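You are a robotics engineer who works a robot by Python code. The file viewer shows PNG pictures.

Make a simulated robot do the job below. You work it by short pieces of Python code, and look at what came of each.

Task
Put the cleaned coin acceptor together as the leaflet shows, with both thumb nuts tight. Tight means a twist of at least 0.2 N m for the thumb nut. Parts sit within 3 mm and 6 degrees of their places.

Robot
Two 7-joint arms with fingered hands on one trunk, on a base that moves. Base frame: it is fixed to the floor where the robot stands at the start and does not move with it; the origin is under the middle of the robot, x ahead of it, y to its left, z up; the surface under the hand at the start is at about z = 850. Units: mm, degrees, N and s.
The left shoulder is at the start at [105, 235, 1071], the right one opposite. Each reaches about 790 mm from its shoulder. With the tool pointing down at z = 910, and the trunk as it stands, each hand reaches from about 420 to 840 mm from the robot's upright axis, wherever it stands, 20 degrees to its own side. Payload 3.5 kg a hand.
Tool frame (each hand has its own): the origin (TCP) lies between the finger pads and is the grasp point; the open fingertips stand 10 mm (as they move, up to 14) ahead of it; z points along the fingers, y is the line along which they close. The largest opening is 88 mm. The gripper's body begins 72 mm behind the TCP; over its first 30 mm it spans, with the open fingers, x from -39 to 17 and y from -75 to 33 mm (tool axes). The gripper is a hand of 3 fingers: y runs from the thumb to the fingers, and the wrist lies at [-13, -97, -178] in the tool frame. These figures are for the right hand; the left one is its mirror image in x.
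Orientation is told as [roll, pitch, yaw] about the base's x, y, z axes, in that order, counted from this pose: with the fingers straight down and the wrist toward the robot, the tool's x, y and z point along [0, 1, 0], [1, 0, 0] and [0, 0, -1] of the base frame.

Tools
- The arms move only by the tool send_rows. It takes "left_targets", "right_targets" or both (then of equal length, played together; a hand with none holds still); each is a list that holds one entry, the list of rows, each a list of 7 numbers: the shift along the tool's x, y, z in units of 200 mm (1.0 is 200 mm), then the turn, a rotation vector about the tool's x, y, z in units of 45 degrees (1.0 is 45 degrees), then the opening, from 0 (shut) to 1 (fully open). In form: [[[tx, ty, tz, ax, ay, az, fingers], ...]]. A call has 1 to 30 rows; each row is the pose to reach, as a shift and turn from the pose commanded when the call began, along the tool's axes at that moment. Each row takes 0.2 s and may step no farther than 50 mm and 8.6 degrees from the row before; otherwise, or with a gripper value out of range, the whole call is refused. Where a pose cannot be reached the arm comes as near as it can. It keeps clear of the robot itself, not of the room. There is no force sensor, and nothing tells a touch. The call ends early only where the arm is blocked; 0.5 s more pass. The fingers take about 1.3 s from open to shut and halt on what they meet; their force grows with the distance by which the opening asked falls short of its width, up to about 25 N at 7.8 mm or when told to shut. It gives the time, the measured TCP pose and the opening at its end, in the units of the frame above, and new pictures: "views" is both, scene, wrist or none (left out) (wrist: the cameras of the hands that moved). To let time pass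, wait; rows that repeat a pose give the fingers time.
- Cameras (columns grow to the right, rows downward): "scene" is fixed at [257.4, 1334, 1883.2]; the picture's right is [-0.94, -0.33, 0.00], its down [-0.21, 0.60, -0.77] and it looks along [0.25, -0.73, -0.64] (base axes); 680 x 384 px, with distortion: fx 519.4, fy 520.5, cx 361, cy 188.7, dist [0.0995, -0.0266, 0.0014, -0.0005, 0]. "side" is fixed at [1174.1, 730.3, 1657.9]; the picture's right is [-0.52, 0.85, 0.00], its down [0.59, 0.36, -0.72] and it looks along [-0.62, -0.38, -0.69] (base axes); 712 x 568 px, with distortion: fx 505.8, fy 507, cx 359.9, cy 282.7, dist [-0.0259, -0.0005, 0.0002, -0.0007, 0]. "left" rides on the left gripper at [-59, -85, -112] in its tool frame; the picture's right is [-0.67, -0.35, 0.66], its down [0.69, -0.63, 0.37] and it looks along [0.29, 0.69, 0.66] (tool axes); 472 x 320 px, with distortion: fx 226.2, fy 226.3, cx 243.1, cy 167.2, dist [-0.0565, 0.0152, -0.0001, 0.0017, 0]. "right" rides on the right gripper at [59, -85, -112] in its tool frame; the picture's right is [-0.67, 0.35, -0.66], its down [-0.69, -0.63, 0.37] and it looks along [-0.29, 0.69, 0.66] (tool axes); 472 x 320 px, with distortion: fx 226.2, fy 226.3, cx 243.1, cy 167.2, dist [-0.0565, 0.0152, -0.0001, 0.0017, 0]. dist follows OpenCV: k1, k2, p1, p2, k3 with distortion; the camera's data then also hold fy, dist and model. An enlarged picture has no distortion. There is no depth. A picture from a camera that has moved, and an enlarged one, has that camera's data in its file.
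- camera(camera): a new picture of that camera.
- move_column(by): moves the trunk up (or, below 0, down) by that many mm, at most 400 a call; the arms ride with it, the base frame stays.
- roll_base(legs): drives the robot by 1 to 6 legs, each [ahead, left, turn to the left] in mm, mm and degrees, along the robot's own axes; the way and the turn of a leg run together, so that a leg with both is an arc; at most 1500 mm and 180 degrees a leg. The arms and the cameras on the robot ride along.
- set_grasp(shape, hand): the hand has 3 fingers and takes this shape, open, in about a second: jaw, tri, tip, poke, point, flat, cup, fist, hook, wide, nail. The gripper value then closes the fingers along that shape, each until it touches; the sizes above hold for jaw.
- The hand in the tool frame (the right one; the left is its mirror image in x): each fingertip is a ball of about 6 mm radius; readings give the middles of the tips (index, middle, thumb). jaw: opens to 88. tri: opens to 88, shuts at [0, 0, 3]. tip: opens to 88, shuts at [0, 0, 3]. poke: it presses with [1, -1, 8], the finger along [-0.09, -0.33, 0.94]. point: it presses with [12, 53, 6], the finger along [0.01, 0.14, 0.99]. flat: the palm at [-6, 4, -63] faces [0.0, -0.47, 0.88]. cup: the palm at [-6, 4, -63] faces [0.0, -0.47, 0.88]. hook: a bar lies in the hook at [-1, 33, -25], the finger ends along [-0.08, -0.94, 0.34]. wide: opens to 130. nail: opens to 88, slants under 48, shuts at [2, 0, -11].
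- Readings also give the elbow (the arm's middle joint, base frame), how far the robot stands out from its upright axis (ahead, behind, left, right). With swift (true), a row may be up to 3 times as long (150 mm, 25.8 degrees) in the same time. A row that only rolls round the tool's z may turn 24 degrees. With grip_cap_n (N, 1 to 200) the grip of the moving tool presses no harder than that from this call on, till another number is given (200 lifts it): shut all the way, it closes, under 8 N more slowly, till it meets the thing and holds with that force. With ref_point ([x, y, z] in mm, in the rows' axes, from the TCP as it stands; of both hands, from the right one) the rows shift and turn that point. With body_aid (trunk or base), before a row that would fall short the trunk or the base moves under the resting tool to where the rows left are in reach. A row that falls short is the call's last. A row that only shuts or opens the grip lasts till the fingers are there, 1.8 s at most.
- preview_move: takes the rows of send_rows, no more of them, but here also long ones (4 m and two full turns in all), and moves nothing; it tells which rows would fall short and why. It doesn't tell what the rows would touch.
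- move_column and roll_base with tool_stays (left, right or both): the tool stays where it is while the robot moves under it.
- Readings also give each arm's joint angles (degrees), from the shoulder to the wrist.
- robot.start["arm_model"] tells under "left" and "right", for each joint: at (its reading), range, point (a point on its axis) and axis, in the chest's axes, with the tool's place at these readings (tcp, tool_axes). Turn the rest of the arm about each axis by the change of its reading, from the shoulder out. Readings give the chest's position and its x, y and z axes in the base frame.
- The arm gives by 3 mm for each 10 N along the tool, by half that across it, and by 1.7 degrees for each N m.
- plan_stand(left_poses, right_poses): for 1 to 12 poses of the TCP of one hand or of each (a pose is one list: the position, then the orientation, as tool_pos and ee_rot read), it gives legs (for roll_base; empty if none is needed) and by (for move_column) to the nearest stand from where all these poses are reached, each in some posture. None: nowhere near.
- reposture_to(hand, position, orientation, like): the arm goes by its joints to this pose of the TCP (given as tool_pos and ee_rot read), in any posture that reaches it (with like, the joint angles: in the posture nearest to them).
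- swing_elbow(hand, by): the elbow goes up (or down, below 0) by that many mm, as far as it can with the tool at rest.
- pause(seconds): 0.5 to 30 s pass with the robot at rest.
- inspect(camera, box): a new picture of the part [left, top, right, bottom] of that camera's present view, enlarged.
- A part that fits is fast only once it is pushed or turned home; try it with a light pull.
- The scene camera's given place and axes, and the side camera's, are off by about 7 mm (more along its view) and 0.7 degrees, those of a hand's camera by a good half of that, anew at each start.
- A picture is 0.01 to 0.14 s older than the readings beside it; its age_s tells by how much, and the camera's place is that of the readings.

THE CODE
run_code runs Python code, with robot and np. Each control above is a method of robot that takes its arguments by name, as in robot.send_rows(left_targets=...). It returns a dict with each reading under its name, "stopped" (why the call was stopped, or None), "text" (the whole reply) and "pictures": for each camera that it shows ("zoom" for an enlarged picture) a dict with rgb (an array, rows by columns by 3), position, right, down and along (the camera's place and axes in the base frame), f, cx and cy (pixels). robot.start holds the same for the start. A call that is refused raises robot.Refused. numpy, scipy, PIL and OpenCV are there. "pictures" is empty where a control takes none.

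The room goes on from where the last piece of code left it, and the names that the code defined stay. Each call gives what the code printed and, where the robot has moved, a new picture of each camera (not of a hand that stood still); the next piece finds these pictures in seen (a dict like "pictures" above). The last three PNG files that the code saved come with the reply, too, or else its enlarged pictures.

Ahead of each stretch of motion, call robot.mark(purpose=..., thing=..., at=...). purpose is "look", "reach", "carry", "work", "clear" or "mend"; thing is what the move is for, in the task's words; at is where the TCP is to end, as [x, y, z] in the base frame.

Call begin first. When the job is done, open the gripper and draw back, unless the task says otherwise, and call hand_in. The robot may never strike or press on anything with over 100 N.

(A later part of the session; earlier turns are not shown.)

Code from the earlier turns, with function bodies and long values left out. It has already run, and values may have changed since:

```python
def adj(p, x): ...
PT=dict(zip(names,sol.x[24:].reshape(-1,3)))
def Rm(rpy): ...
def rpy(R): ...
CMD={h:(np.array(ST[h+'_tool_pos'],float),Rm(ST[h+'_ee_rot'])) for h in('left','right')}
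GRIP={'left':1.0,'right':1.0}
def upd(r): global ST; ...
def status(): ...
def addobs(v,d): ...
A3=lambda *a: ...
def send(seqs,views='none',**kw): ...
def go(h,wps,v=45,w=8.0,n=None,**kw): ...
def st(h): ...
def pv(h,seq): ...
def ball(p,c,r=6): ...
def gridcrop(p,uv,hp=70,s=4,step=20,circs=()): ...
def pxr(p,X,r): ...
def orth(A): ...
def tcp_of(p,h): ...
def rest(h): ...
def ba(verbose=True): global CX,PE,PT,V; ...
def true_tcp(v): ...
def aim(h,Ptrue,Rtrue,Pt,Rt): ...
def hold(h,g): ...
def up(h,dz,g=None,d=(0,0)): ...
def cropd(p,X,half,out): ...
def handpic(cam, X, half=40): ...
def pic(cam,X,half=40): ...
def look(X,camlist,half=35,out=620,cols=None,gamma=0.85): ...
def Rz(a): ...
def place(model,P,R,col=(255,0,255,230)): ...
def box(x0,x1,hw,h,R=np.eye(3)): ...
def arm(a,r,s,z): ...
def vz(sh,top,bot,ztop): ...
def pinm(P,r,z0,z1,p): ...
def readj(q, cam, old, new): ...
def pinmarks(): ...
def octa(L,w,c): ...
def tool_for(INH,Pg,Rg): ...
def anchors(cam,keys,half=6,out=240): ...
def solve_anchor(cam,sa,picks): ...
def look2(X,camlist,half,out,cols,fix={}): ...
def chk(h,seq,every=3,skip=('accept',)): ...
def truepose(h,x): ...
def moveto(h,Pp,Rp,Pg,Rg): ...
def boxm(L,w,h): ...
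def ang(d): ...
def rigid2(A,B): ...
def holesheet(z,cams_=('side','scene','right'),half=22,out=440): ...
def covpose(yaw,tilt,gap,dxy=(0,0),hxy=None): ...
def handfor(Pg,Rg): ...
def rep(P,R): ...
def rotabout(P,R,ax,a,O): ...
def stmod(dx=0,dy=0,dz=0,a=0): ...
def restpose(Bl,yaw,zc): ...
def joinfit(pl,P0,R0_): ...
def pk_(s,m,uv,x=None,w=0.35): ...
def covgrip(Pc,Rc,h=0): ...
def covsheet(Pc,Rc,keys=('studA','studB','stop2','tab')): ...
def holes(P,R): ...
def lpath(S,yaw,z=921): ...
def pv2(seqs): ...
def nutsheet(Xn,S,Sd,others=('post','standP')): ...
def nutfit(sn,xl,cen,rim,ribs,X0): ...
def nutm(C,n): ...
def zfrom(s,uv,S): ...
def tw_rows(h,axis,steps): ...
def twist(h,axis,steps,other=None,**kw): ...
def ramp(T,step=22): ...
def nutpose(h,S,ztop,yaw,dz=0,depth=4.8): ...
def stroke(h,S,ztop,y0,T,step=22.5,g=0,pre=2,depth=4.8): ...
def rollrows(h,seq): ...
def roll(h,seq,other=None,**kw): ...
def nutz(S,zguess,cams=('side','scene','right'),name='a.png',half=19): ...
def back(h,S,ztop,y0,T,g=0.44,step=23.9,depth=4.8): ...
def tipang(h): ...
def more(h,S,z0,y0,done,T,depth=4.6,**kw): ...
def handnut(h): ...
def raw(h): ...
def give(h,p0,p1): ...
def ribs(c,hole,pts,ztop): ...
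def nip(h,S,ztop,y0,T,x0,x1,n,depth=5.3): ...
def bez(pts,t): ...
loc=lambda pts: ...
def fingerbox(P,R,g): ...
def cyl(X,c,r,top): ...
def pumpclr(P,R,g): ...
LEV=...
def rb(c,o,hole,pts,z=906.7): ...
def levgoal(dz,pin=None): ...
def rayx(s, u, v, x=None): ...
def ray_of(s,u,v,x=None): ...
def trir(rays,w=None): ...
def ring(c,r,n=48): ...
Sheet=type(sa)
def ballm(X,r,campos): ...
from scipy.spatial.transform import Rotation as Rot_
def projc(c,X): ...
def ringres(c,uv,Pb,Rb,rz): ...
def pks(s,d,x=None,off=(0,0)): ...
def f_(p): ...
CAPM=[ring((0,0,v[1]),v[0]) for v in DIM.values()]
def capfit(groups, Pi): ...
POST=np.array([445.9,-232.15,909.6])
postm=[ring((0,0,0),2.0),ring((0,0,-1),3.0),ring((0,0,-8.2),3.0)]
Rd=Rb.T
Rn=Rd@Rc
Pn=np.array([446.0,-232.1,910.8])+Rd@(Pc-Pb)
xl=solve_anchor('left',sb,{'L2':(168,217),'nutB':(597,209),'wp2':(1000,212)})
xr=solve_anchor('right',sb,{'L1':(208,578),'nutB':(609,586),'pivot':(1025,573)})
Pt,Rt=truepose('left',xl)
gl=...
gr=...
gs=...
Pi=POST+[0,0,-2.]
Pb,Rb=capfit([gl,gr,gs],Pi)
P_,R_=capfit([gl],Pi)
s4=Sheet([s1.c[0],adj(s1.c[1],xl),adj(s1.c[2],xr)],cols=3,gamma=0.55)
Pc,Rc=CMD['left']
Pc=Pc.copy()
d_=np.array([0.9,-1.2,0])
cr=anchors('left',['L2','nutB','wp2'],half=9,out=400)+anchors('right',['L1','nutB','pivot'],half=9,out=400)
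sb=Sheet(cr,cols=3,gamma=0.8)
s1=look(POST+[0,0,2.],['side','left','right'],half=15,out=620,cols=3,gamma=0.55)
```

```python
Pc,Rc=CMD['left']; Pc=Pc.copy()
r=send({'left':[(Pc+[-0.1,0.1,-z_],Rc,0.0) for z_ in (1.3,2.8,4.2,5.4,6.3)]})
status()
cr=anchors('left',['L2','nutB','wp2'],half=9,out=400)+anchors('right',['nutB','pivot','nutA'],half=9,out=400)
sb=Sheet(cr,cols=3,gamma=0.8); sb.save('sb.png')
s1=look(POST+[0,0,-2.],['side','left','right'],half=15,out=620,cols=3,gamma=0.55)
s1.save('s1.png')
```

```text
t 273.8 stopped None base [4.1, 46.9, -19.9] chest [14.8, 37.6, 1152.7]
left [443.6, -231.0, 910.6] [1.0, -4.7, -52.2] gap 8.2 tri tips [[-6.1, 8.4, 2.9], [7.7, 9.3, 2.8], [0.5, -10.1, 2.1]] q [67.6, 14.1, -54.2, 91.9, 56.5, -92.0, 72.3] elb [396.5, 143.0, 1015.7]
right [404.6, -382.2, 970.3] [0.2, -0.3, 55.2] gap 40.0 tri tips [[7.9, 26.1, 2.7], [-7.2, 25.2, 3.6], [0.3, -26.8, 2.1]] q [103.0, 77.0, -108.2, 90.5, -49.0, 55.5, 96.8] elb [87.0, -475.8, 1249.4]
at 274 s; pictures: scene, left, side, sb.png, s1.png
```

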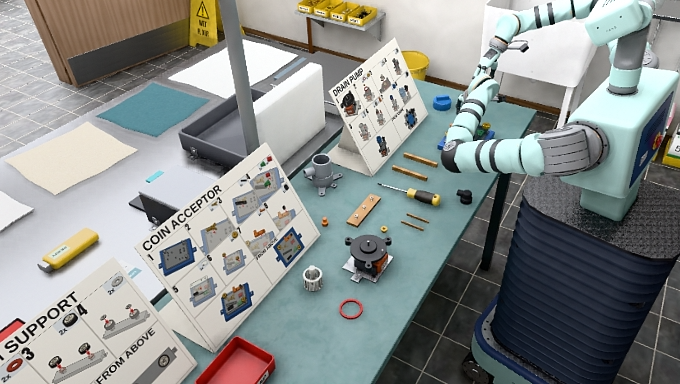

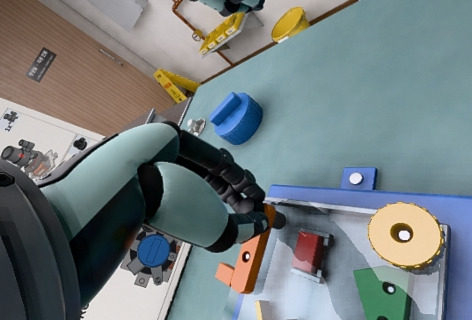

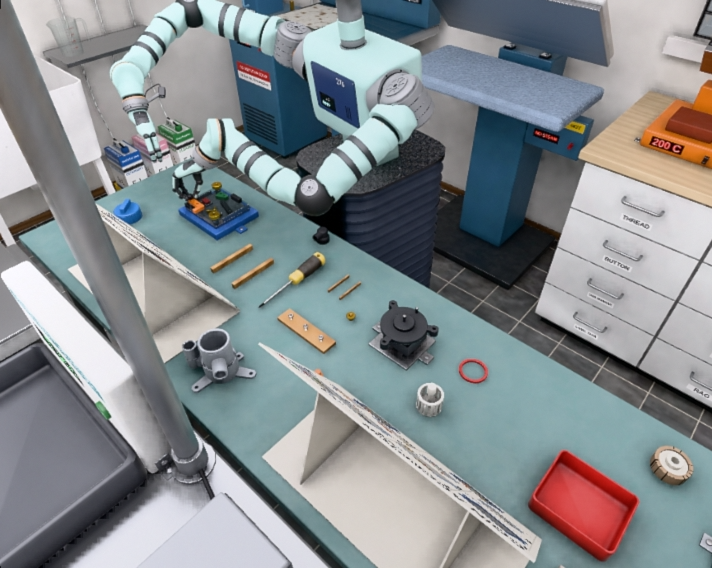

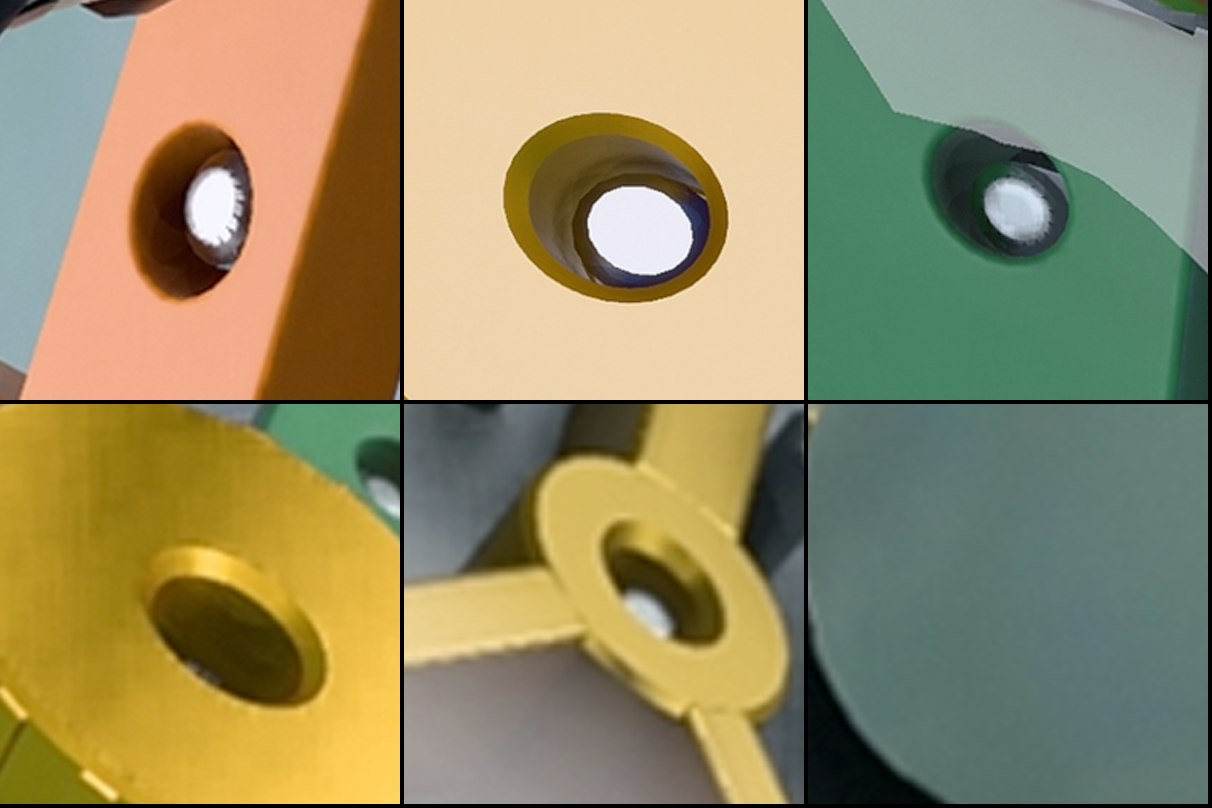

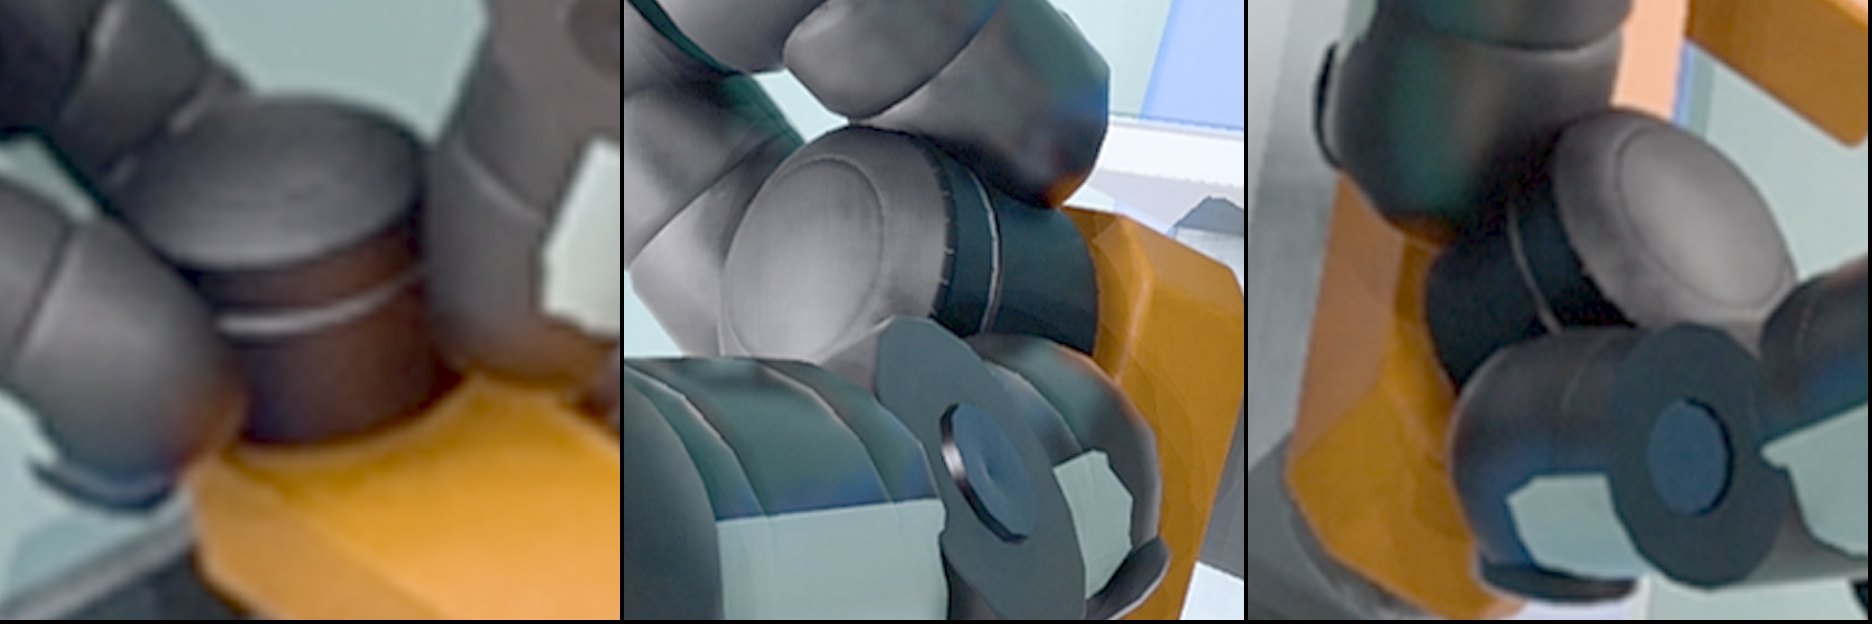

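```python
xl=solve_anchor('left',sb,{'L2':(191,211),'nutB':(615,207),'wp2':(1016,209)})
xr=solve_anchor('right',sb,{'nutB':(234,626),'pivot':(647,614)})
Pt,Rt=truepose('left',xl); print(Pt.round(2),np.round(rpy(Rt),2),(Pt-CMD['left'][0]).round(2))
gl=pks(s1,{'in':[(835,158),(882,225),(855,305),(752,215),(728,300),(795,168)],'rim':[(950,222),(947,192),(949,252),(938,295),(932,160)],'gr':[(996,250),(980,188),(992,300),(985,325)],'bot':[(1098,305),(1093,348),(1072,228),(1090,265)]},xl)
gr=pks(s1,{'in':[(1652,125),(1620,170),(1752,300),(1780,265),(1655,242),(1700,283)],'rim':[(1555,190),(1588,272),(1620,308),(1562,140)],'gr':[(1513,225),(1533,283),(1560,330)],'bot':[(1424,295),(1436,350),(1458,392),(1434,258)]},xr)
gs=pks(s1,{'rim':[(240,268),(330,256),(405,215),(165,245),(300,95)],'gr':[(260,326),(340,316),(410,280)],'bot':[(300,447),(245,443),(400,420),(452,382)]},None,np.array([3,12])*20.7/22)
Pi=POST+[0,0,-6.]
Pb,Rb=capfit([gl,gr,gs],Pi)
capfit([gl,gs],Pi)
s4=Sheet([s1.c[0],adj(s1.c[1],xl),adj(s1.c[2],xr)],cols=3,gamma=0.55)
s4.save('s4.png',place(CAPM,Pb,Rb)+place([ring((0,0,-8.3),7.25)],POST,np.eye(3),(0,255,0,230)))
```

```text
left anchor [-0.01  0.01  1.07] [0.01 0.15 0.02] res [0.05, -0.03, -0.06, -0.05, 0.01, 0.09]
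right anchor [-0.22 -1.03 -0.01] [-0.12 -0.34  0.11] res [0.04, -0.08, -0.04, 0.06]
[ 444.33 -231.98  910.43] [  0.87  -4.59 -52.41] [-1.78  0.83  2.97]
bottom [ 445.98 -232.62  903.53] axis [-0.011  0.044  0.999] tilt 2.6 offs [ 0.13 -0.13 -0.17 -0.02  0.26  0.14 -0.11 -0.13  0.02] rms 1.6
bottom [ 446.19 -233.22  903.4 ] axis [-0.027  0.075  0.997] tilt 4.6 offs [ 0.21  0.06 -0.09 -0.21 -0.06  0.09] rms 1.65
at 274 s; pictures: s4.png
```

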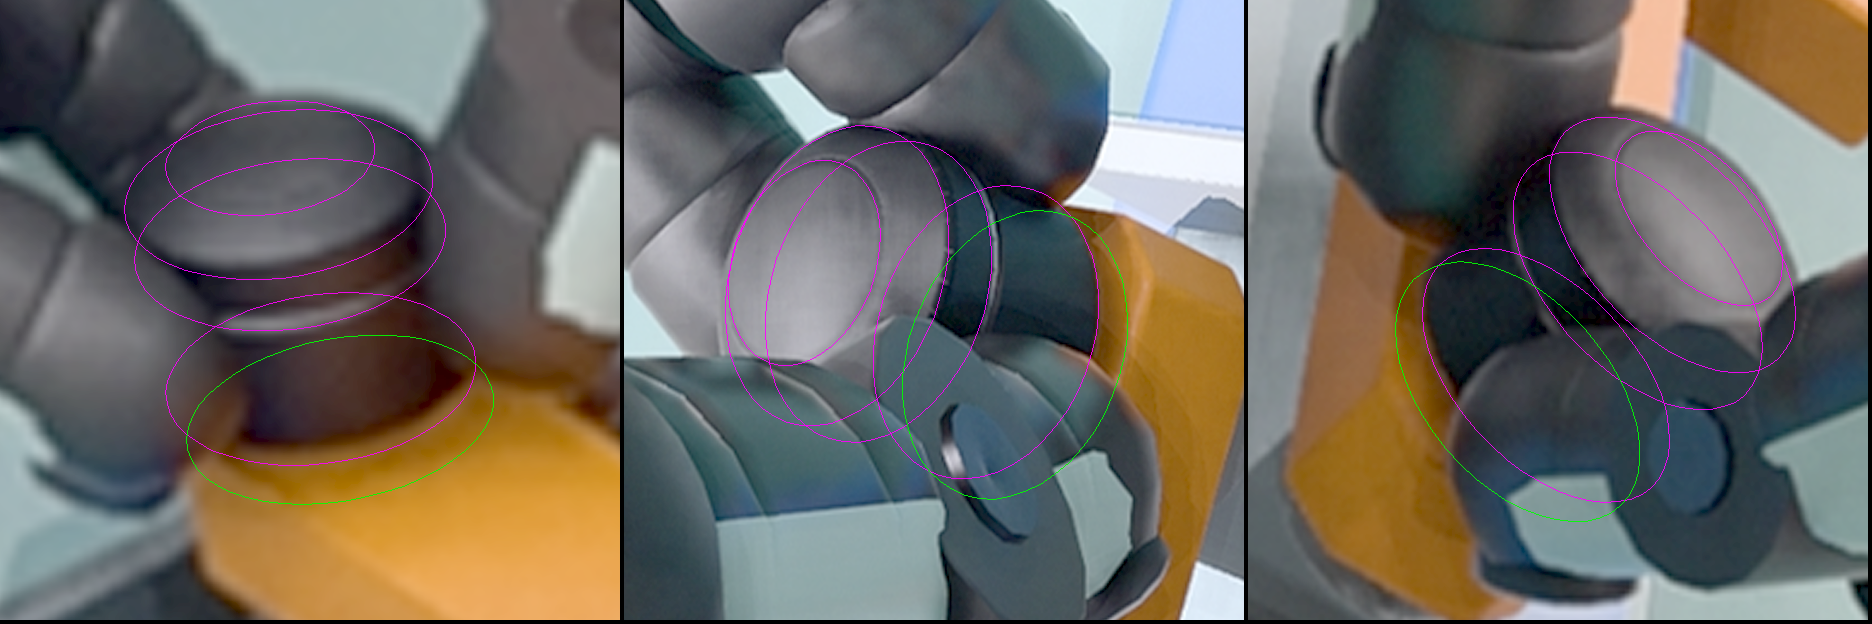

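```python
Pc,Rc=CMD['left']; Pc=Pc.copy()
Rv=Rm([0,0,-52])
bias_=np.array([-1.6,0.6,0.0])
tipT=np.array([-1,-1,8.])
Ph=np.array([446.0,-232.1,927.0])-Rv@tipT-bias_
print(Pc,Ph)
def slerp(Ra,Rb_,k): return Rot_.from_rotvec(Rot_.from_matrix(Rb_@Ra.T).as_rotvec()*k).as_matrix()@Ra
robot.mark(purpose='clear',thing='cap',at=[446.0,-232.1,935.0])
sq=[(Pc+[0,0,3.2],Rc,0.0),(Pc+[0,0,3.2],Rc,0.30),(Pc+[0.3,0,10],slerp(Rc,Rv,0.25),0.32),((Pc+Ph)/2+[0,0,8],slerp(Rc,Rv,0.7),0.34),(Ph,Rv,0.36)]
r=send({'left':sq})
status()
s1=look(POST+[0,0,2.],['side','left','right'],half=22,out=620,cols=3,gamma=0.6)
s1.save('s1.png')
```

```text
[ 446.10801243 -232.81207799  907.45505075] [ 449.00367223 -232.87234928  935.        ]
t 276.3 stopped None base [4.1, 46.9, -19.9] chest [17.5, 35.8, 1153.5]
left [447.6, -231.9, 937.4] [-0.1, -0.2, -52.4] gap 30.0 tri tips [[-7.6, 22.1, 2.6], [7.1, 20.7, 3.5], [-0.1, -21.7, 3.5]] q [71.7, 13.6, -51.0, 89.0, 66.0, -97.7, 72.1] elb [403.0, 130.6, 1037.5]
right [406.1, -382.9, 971.5] [0.2, -0.3, 55.2] gap 40.0 tri tips [[7.9, 26.1, 2.7], [-7.2, 25.2, 3.6], [0.3, -26.8, 2.1]] q [103.1, 77.1, -108.2, 90.6, -49.0, 55.5, 96.8] elb [87.0, -475.8, 1249.4]
at 276 s; pictures: scene, left, side, s1.png
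```

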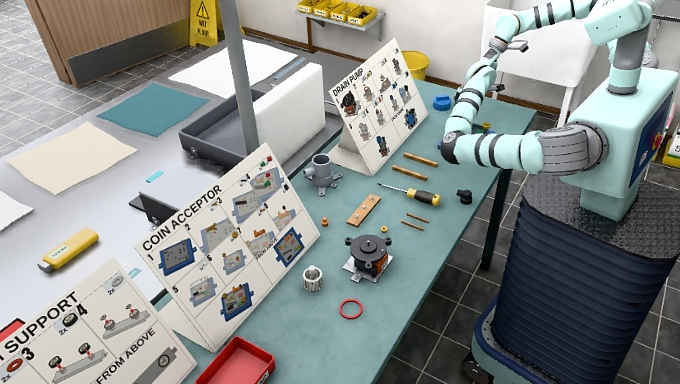

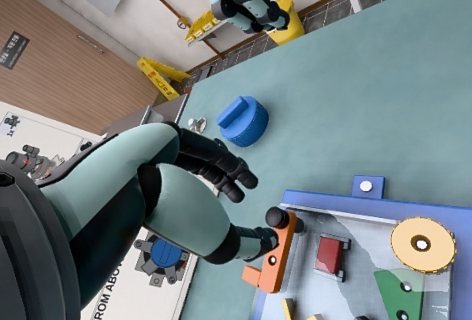

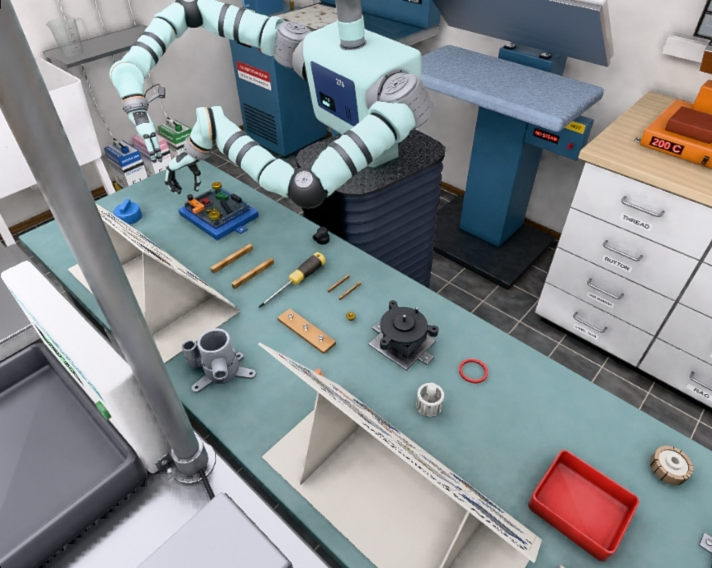

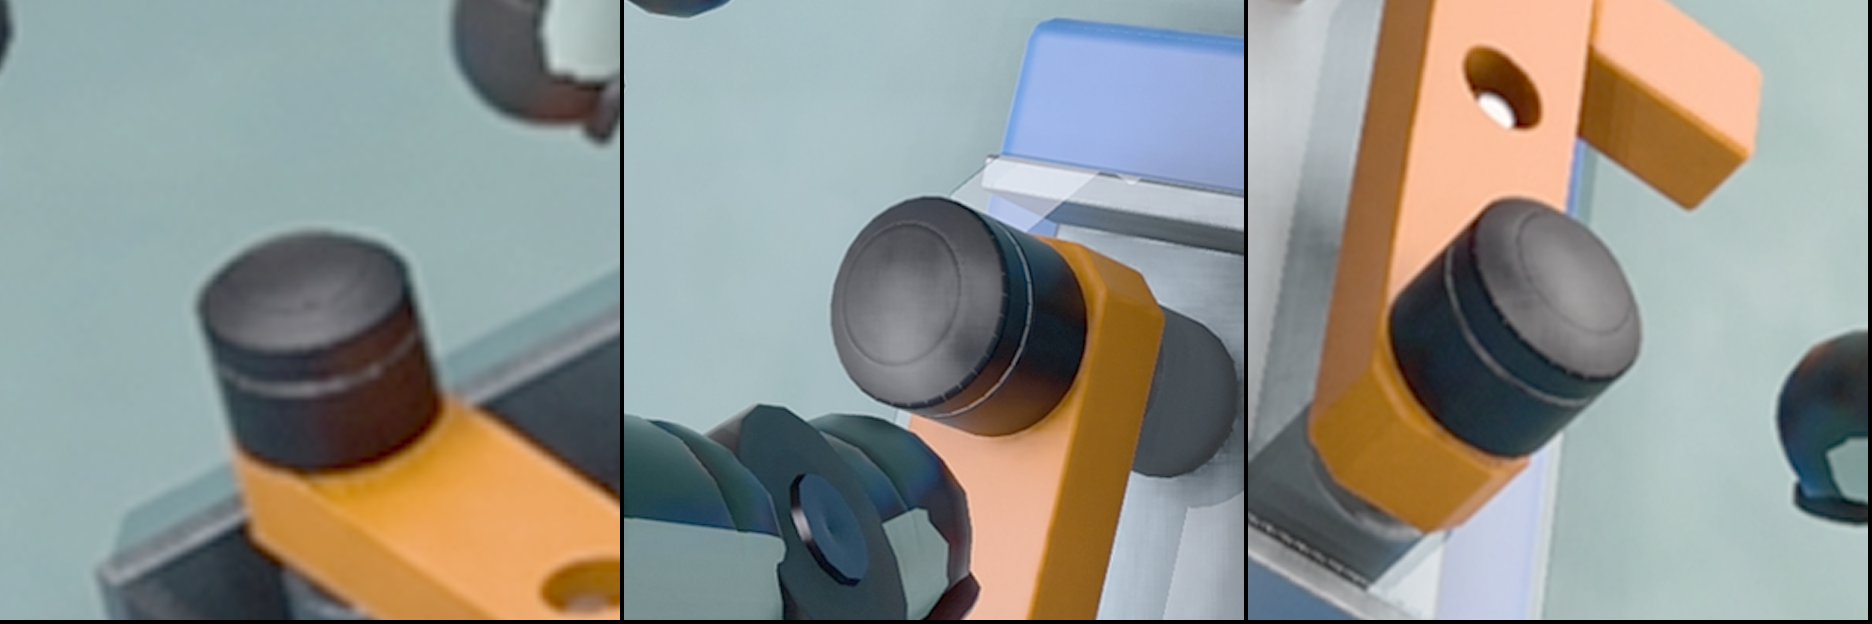

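```python
ref0=look(POST+[0,0,-2.],['side'],half=15,out=620,cols=1,gamma=0.55)
robot.mark(purpose='reach',thing='cap',at=[447.4,-232.3,924.0])
r=robot.set_grasp(shape='poke',hand='left'); upd(r); GRIP['left']=1.0
status()
cr=anchors('left',['L2','nutB','wp2'],half=9,out=400)+anchors('right',['L2','nutB','pivot'],half=9,out=400)
sb=Sheet(cr,cols=3,gamma=0.8); sb.save('sb.png')
s1=look(POST+[0,0,14.],['side','left','right'],half=26,out=620,cols=3,gamma=0.6)
s1.save('s1.png')
```

```text
t 277.9 stopped None base [4.1, 46.9, -19.9] chest [17.5, 35.7, 1153.5]
left [447.7, -231.9, 937.3] [-0.1, -0.3, -52.4] gap 0.2 poke tips [[-2.0, 2.2, 3.3], [8.6, -2.5, -35.7], [-10.1, 1.2, -30.2]] q [71.7, 13.6, -51.0, 89.0, 65.9, -97.6, 72.1] elb [403.0, 130.6, 1037.5]
right [406.1, -383.1, 971.5] [0.2, -0.3, 55.2] gap 40.0 tri tips [[7.9, 26.1, 2.7], [-7.2, 25.2, 3.6], [0.3, -26.8, 2.1]] q [103.1, 77.1, -108.2, 90.6, -49.0, 55.5, 96.8] elb [87.0, -475.8, 1249.4]
at 278 s; pictures: scene, left, side, sb.png, s1.png
```

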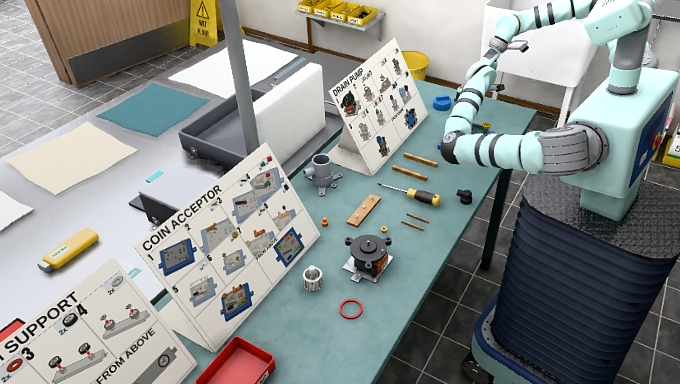

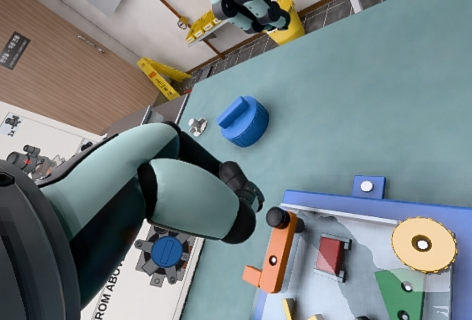

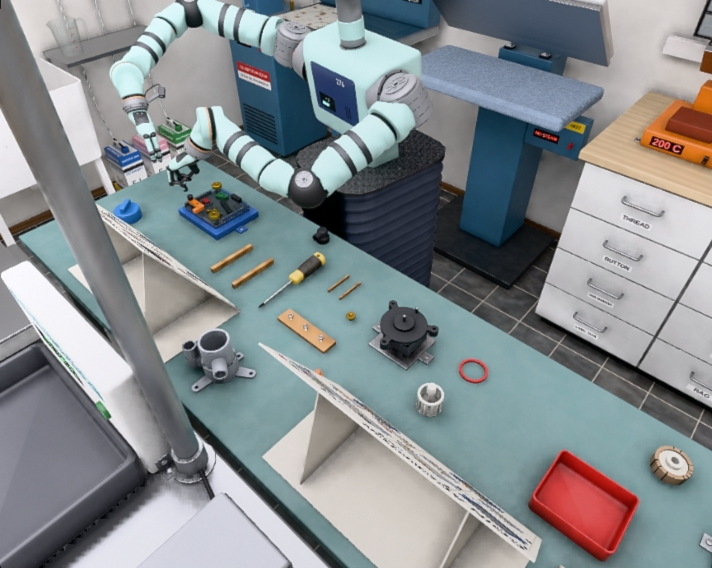

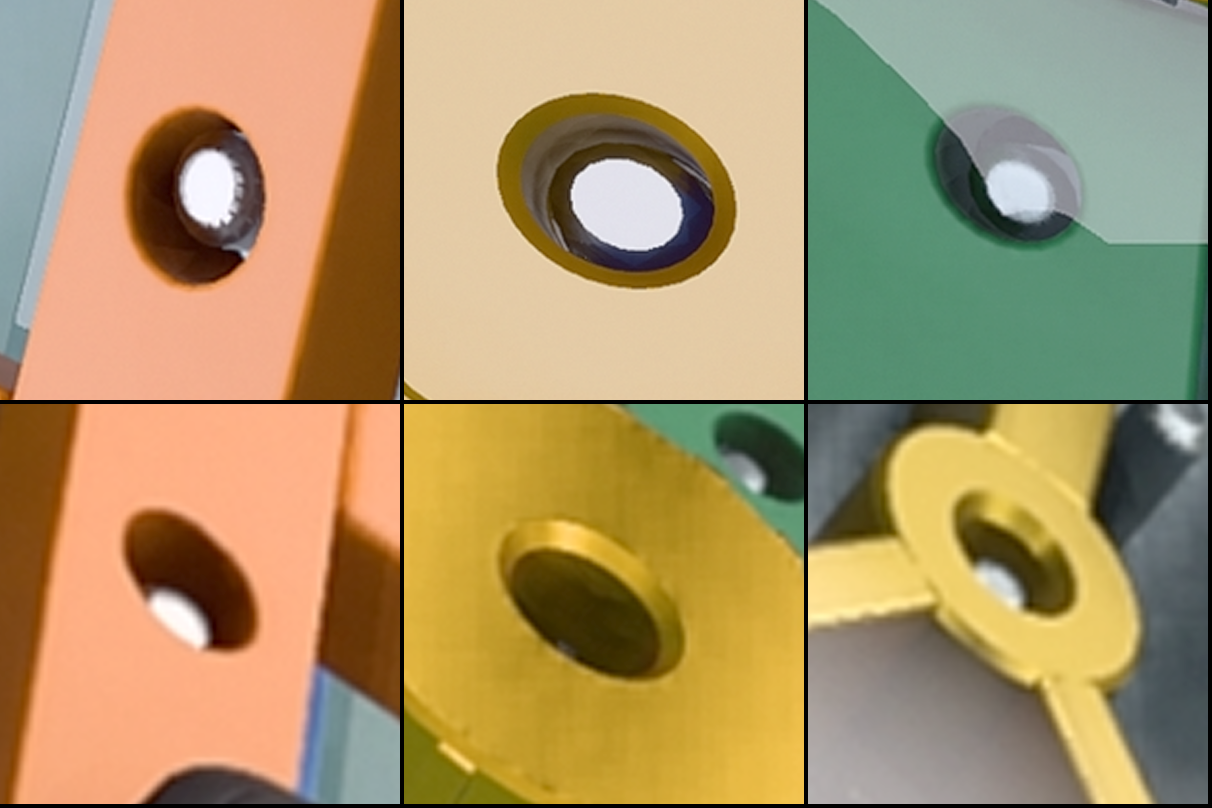

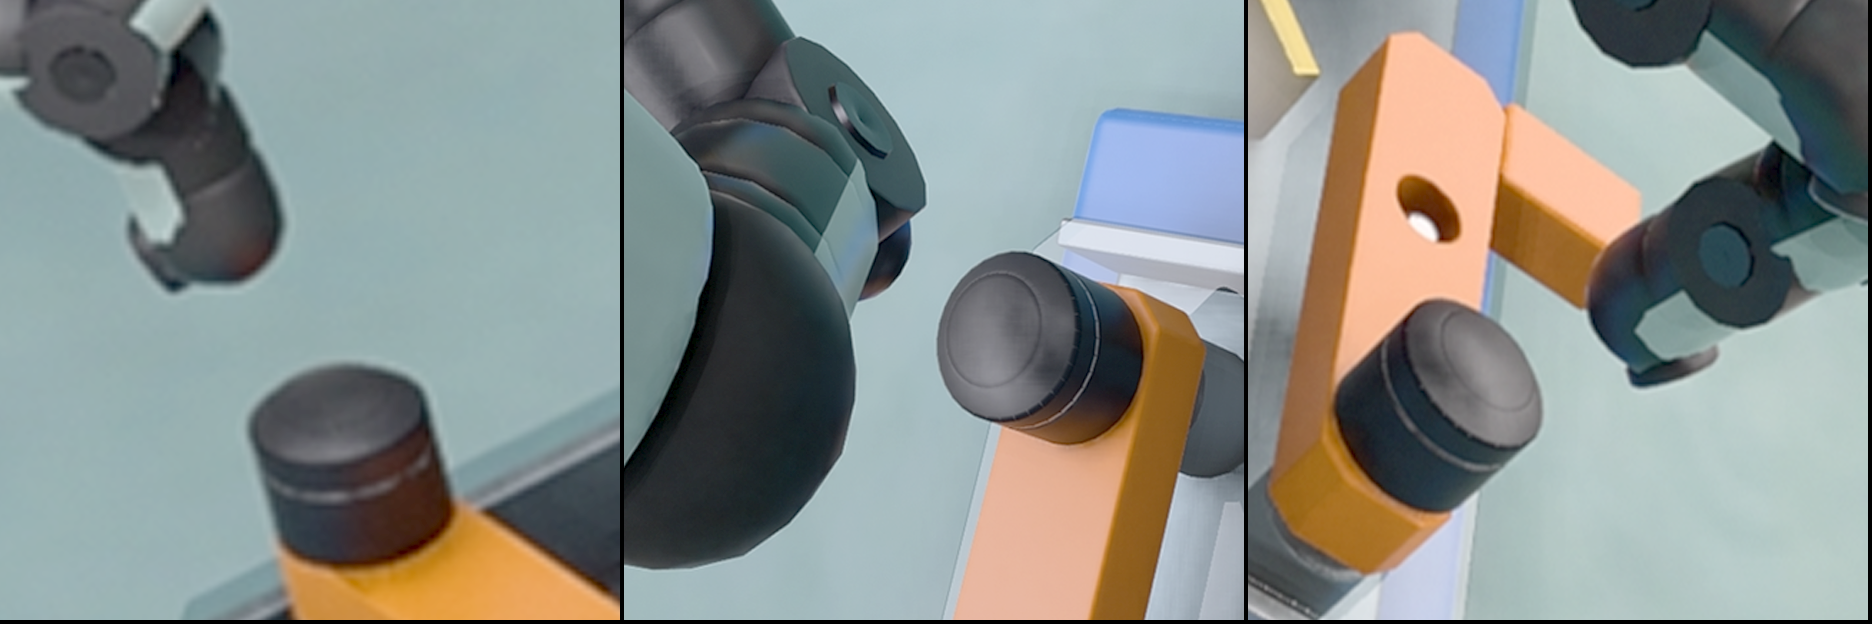

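```python
xl=solve_anchor('left',sb,{'L2':(195,198),'nutB':(616,191),'wp2':(1018,192)})
xr=solve_anchor('right',sb,{'L2':(191,580),'nutB':(591,601),'pivot':(998,585)})
Pt,Rt=truepose('left',xl); print(Pt.round(2),np.round(rpy(Rt),2),(Pt-CMD['left'][0]).round(2))
ballA=Pt+Rt@np.array([-2.0,2.2,3.3]); print(ballA.round(2))
k_=620/52/22
ballB,e=trir([ray_of(s1,217+3*k_,222+12*k_),ray_of(s1,1654,299,xr)]); print(ballB.round(2),e)
gl=pks(s1,{'in':[(1005,271),(1042,315),(985,385),(947,345),(1028,362),(962,293)],'rim':[(1080,335),(1068,378),(1045,408),(1015,421),(1073,290)],'gr':[(1099,330),(1088,380),(1050,418),(1090,288)],'bot':[(1143,350),(1130,400),(1075,443),(1128,300)]},xl)
gr=pks(s1,{'in':[(1465,312),(1444,340),(1510,410),(1533,390),(1468,388)],'rim':[(1408,350),(1445,418),(1490,446),(1410,322)],'gr':[(1385,370),(1415,432),(1470,466)],'bot':[(1337,405),(1375,480),(1430,511)]},xr)
gs=pks(s1,{'rim':[(310,466),(380,452),(420,420),(262,448)],'gr':[(310,498),(380,486),(425,455)],'bot':[(330,565),(400,553),(448,518),(285,547)]},None,np.array([3,12])*k_)
Pb,Rb=capfit([gl,gr,gs],POST+[0,0,-6.])
Pb0=Pb.copy()
```

```text
left anchor [0.05 0.56 1.09] [0.01 0.14 0.13] res [0.05, -0.05, -0.06, -0.03, 0.01, 0.1]
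right anchor [ 0.71  0.01 -0.24] [-0.21 -0.18  0.33] res [0.04, 0.16, 0.05, -0.1, -0.08, -0.04]
[ 448.18 -231.96  935.79] [ -0.14  -0.2  -52.42] [-0.82  0.91  0.79]
[ 447.94 -234.94  932.5 ]
[ 449.35 -236.54  932.05] [0.06, 0.06]
bottom [ 445.69 -232.37  902.01] axis [-0.003  0.016  1.   ] tilt 1.0 offs [-0.64  0.11  0.74  0.37  0.16 -0.51  0.26 -0.27 -0.23] rms 1.78
at 278 s; pictures: none, as the robot has not moved
```

```python
ref1=look(POST+[0,0,-2.],['side','left','right'],half=15,out=620,cols=3,gamma=0.55)
s4=Sheet([ref1.c[0],adj(ref1.c[1],xl),adj(ref1.c[2],xr)],cols=3,gamma=0.55)
s4.save('s4.png',place([ring((0,0,0),7.25)],np.array([446.0,-232.2,901.3]),np.eye(3),(0,255,0,230))+place(LEV[:1],PT['L2'],Rot_.from_rotvec([0,0,np.arctan2(*(PT['L1']-PT['L2'])[1::-1])]).as_matrix(),(255,255,0,230)))
ref1.save('ref1.png')
s5=Sheet([s1.c[0],adj(s1.c[1],xl),adj(s1.c[2],xr)],cols=3,gamma=0.6)
s5.save('s5.png',place([ballm(ballB,5.7,c['position']) for c in s5.c],np.zeros(3),np.eye(3)))
```

```text
at 278 s; pictures: s4.png, ref1.png, s5.png
```

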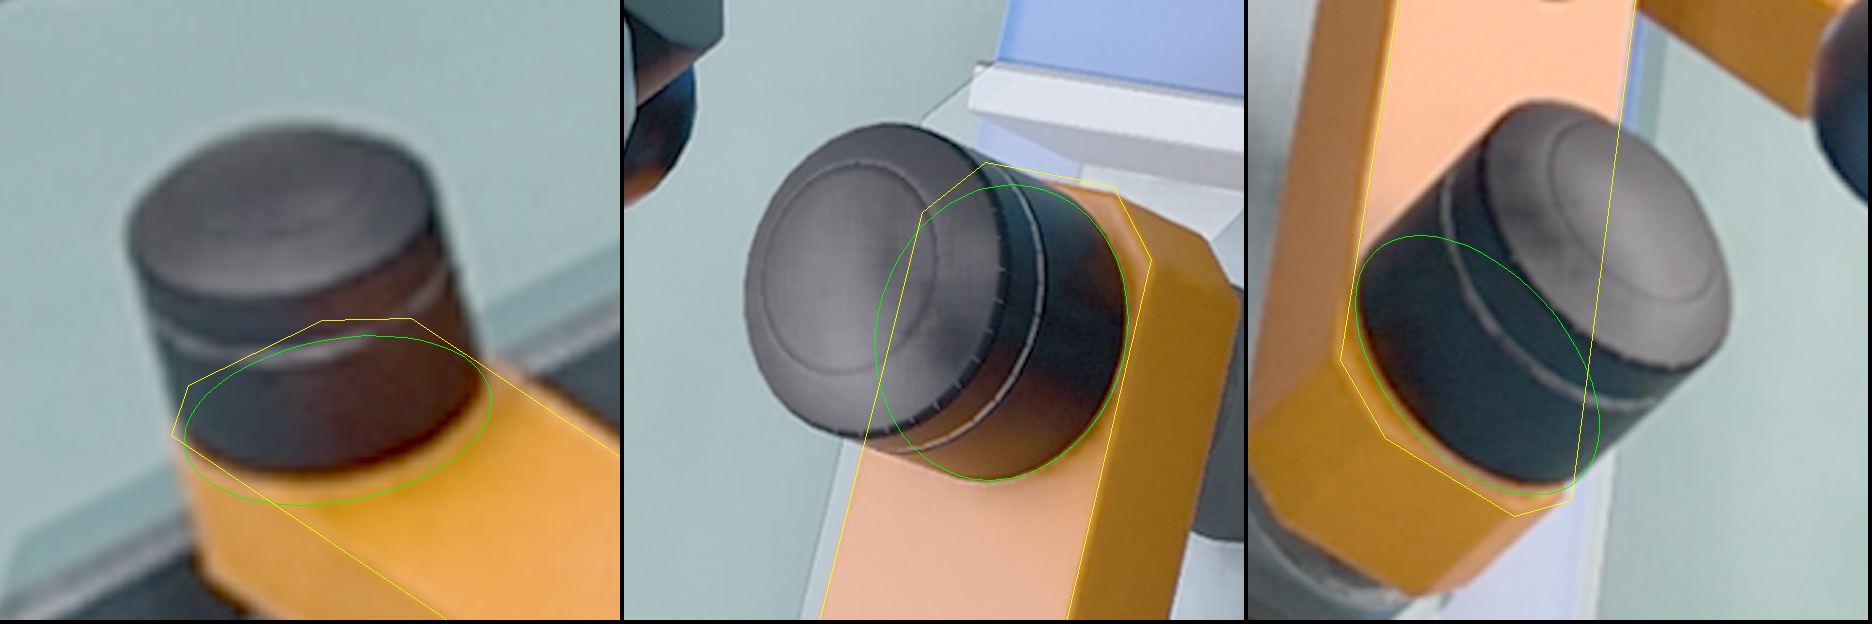

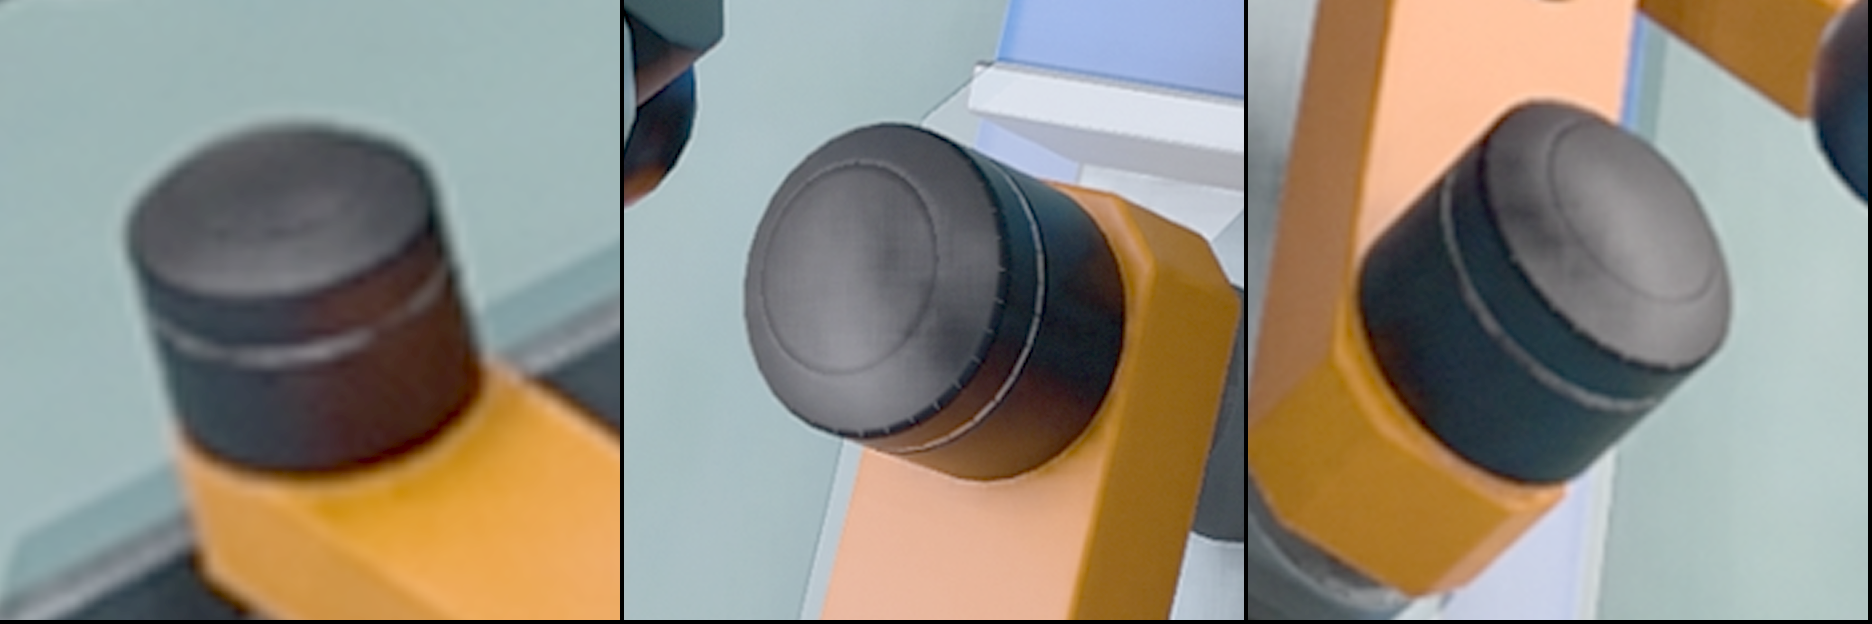

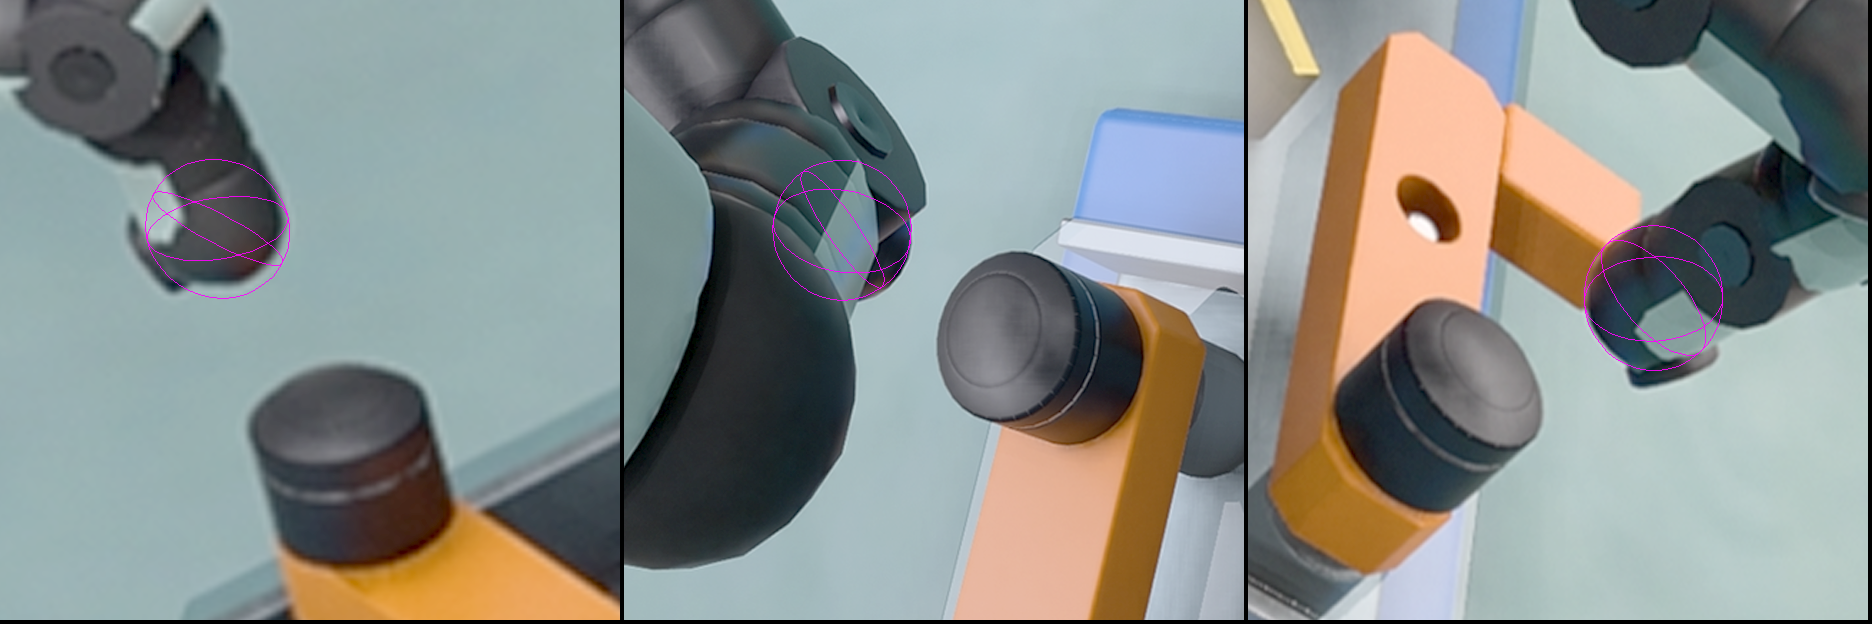

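```python
Pc,Rc=CMD['left']; Pc=Pc.copy()
d_=np.array([446.0,-232.3,0])-np.array([ballB[0],ballB[1],0]); print(d_)
robot.mark(purpose='work',thing='cap',at=[444.8,-227.8,923.5])
sq=[(Pc+d_*k+[0,0,-z_],Rc,1.0) for k,z_ in ((0.6,3),(1,7),(1,10),(1,12),(1,14),(1,16),(1,17.5),(1,18.3))]
r=send({'left':sq})
status()
cr=anchors('left',['L2','nutB','wp2'],half=9,out=400)
sb=Sheet(cr,cols=3,gamma=0.8); sb.save('sb.png')
ref2=look(POST+[0,0,-2.],['side','left','right'],half=15,out=620,cols=3,gamma=0.55); ref2.save('ref2.png')
s1=look(POST+[0,0,14.],['side','left','right'],half=30,out=620,cols=3,gamma=0.6)
s1.save('s1.png')
```

```text
[-3.34751029  4.24046786  0.        ]
t 279.6 stopped None base [4.1, 46.9, -19.9] chest [14.7, 38.5, 1153.4]
left [442.5, -228.1, 921.8] [0.0, -0.1, -52.4] gap 0.2 poke tips [[-2.0, 0.2, 2.6], [8.2, -2.8, -39.5], [-5.1, -2.0, -34.1]] q [70.0, 13.8, -52.0, 89.8, 64.3, -96.7, 72.1] elb [399.2, 137.2, 1027.4]
right [405.6, -382.8, 971.6] [0.2, -0.3, 55.2] gap 40.0 tri tips [[7.9, 26.1, 2.7], [-7.2, 25.2, 3.6], [0.3, -26.8, 2.1]] q [102.9, 77.0, -108.1, 90.4, -49.0, 55.5, 96.7] elb [88.2, -476.7, 1247.7]
at 280 s; pictures: scene, left, side, sb.png, ref2.png, s1.png
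```

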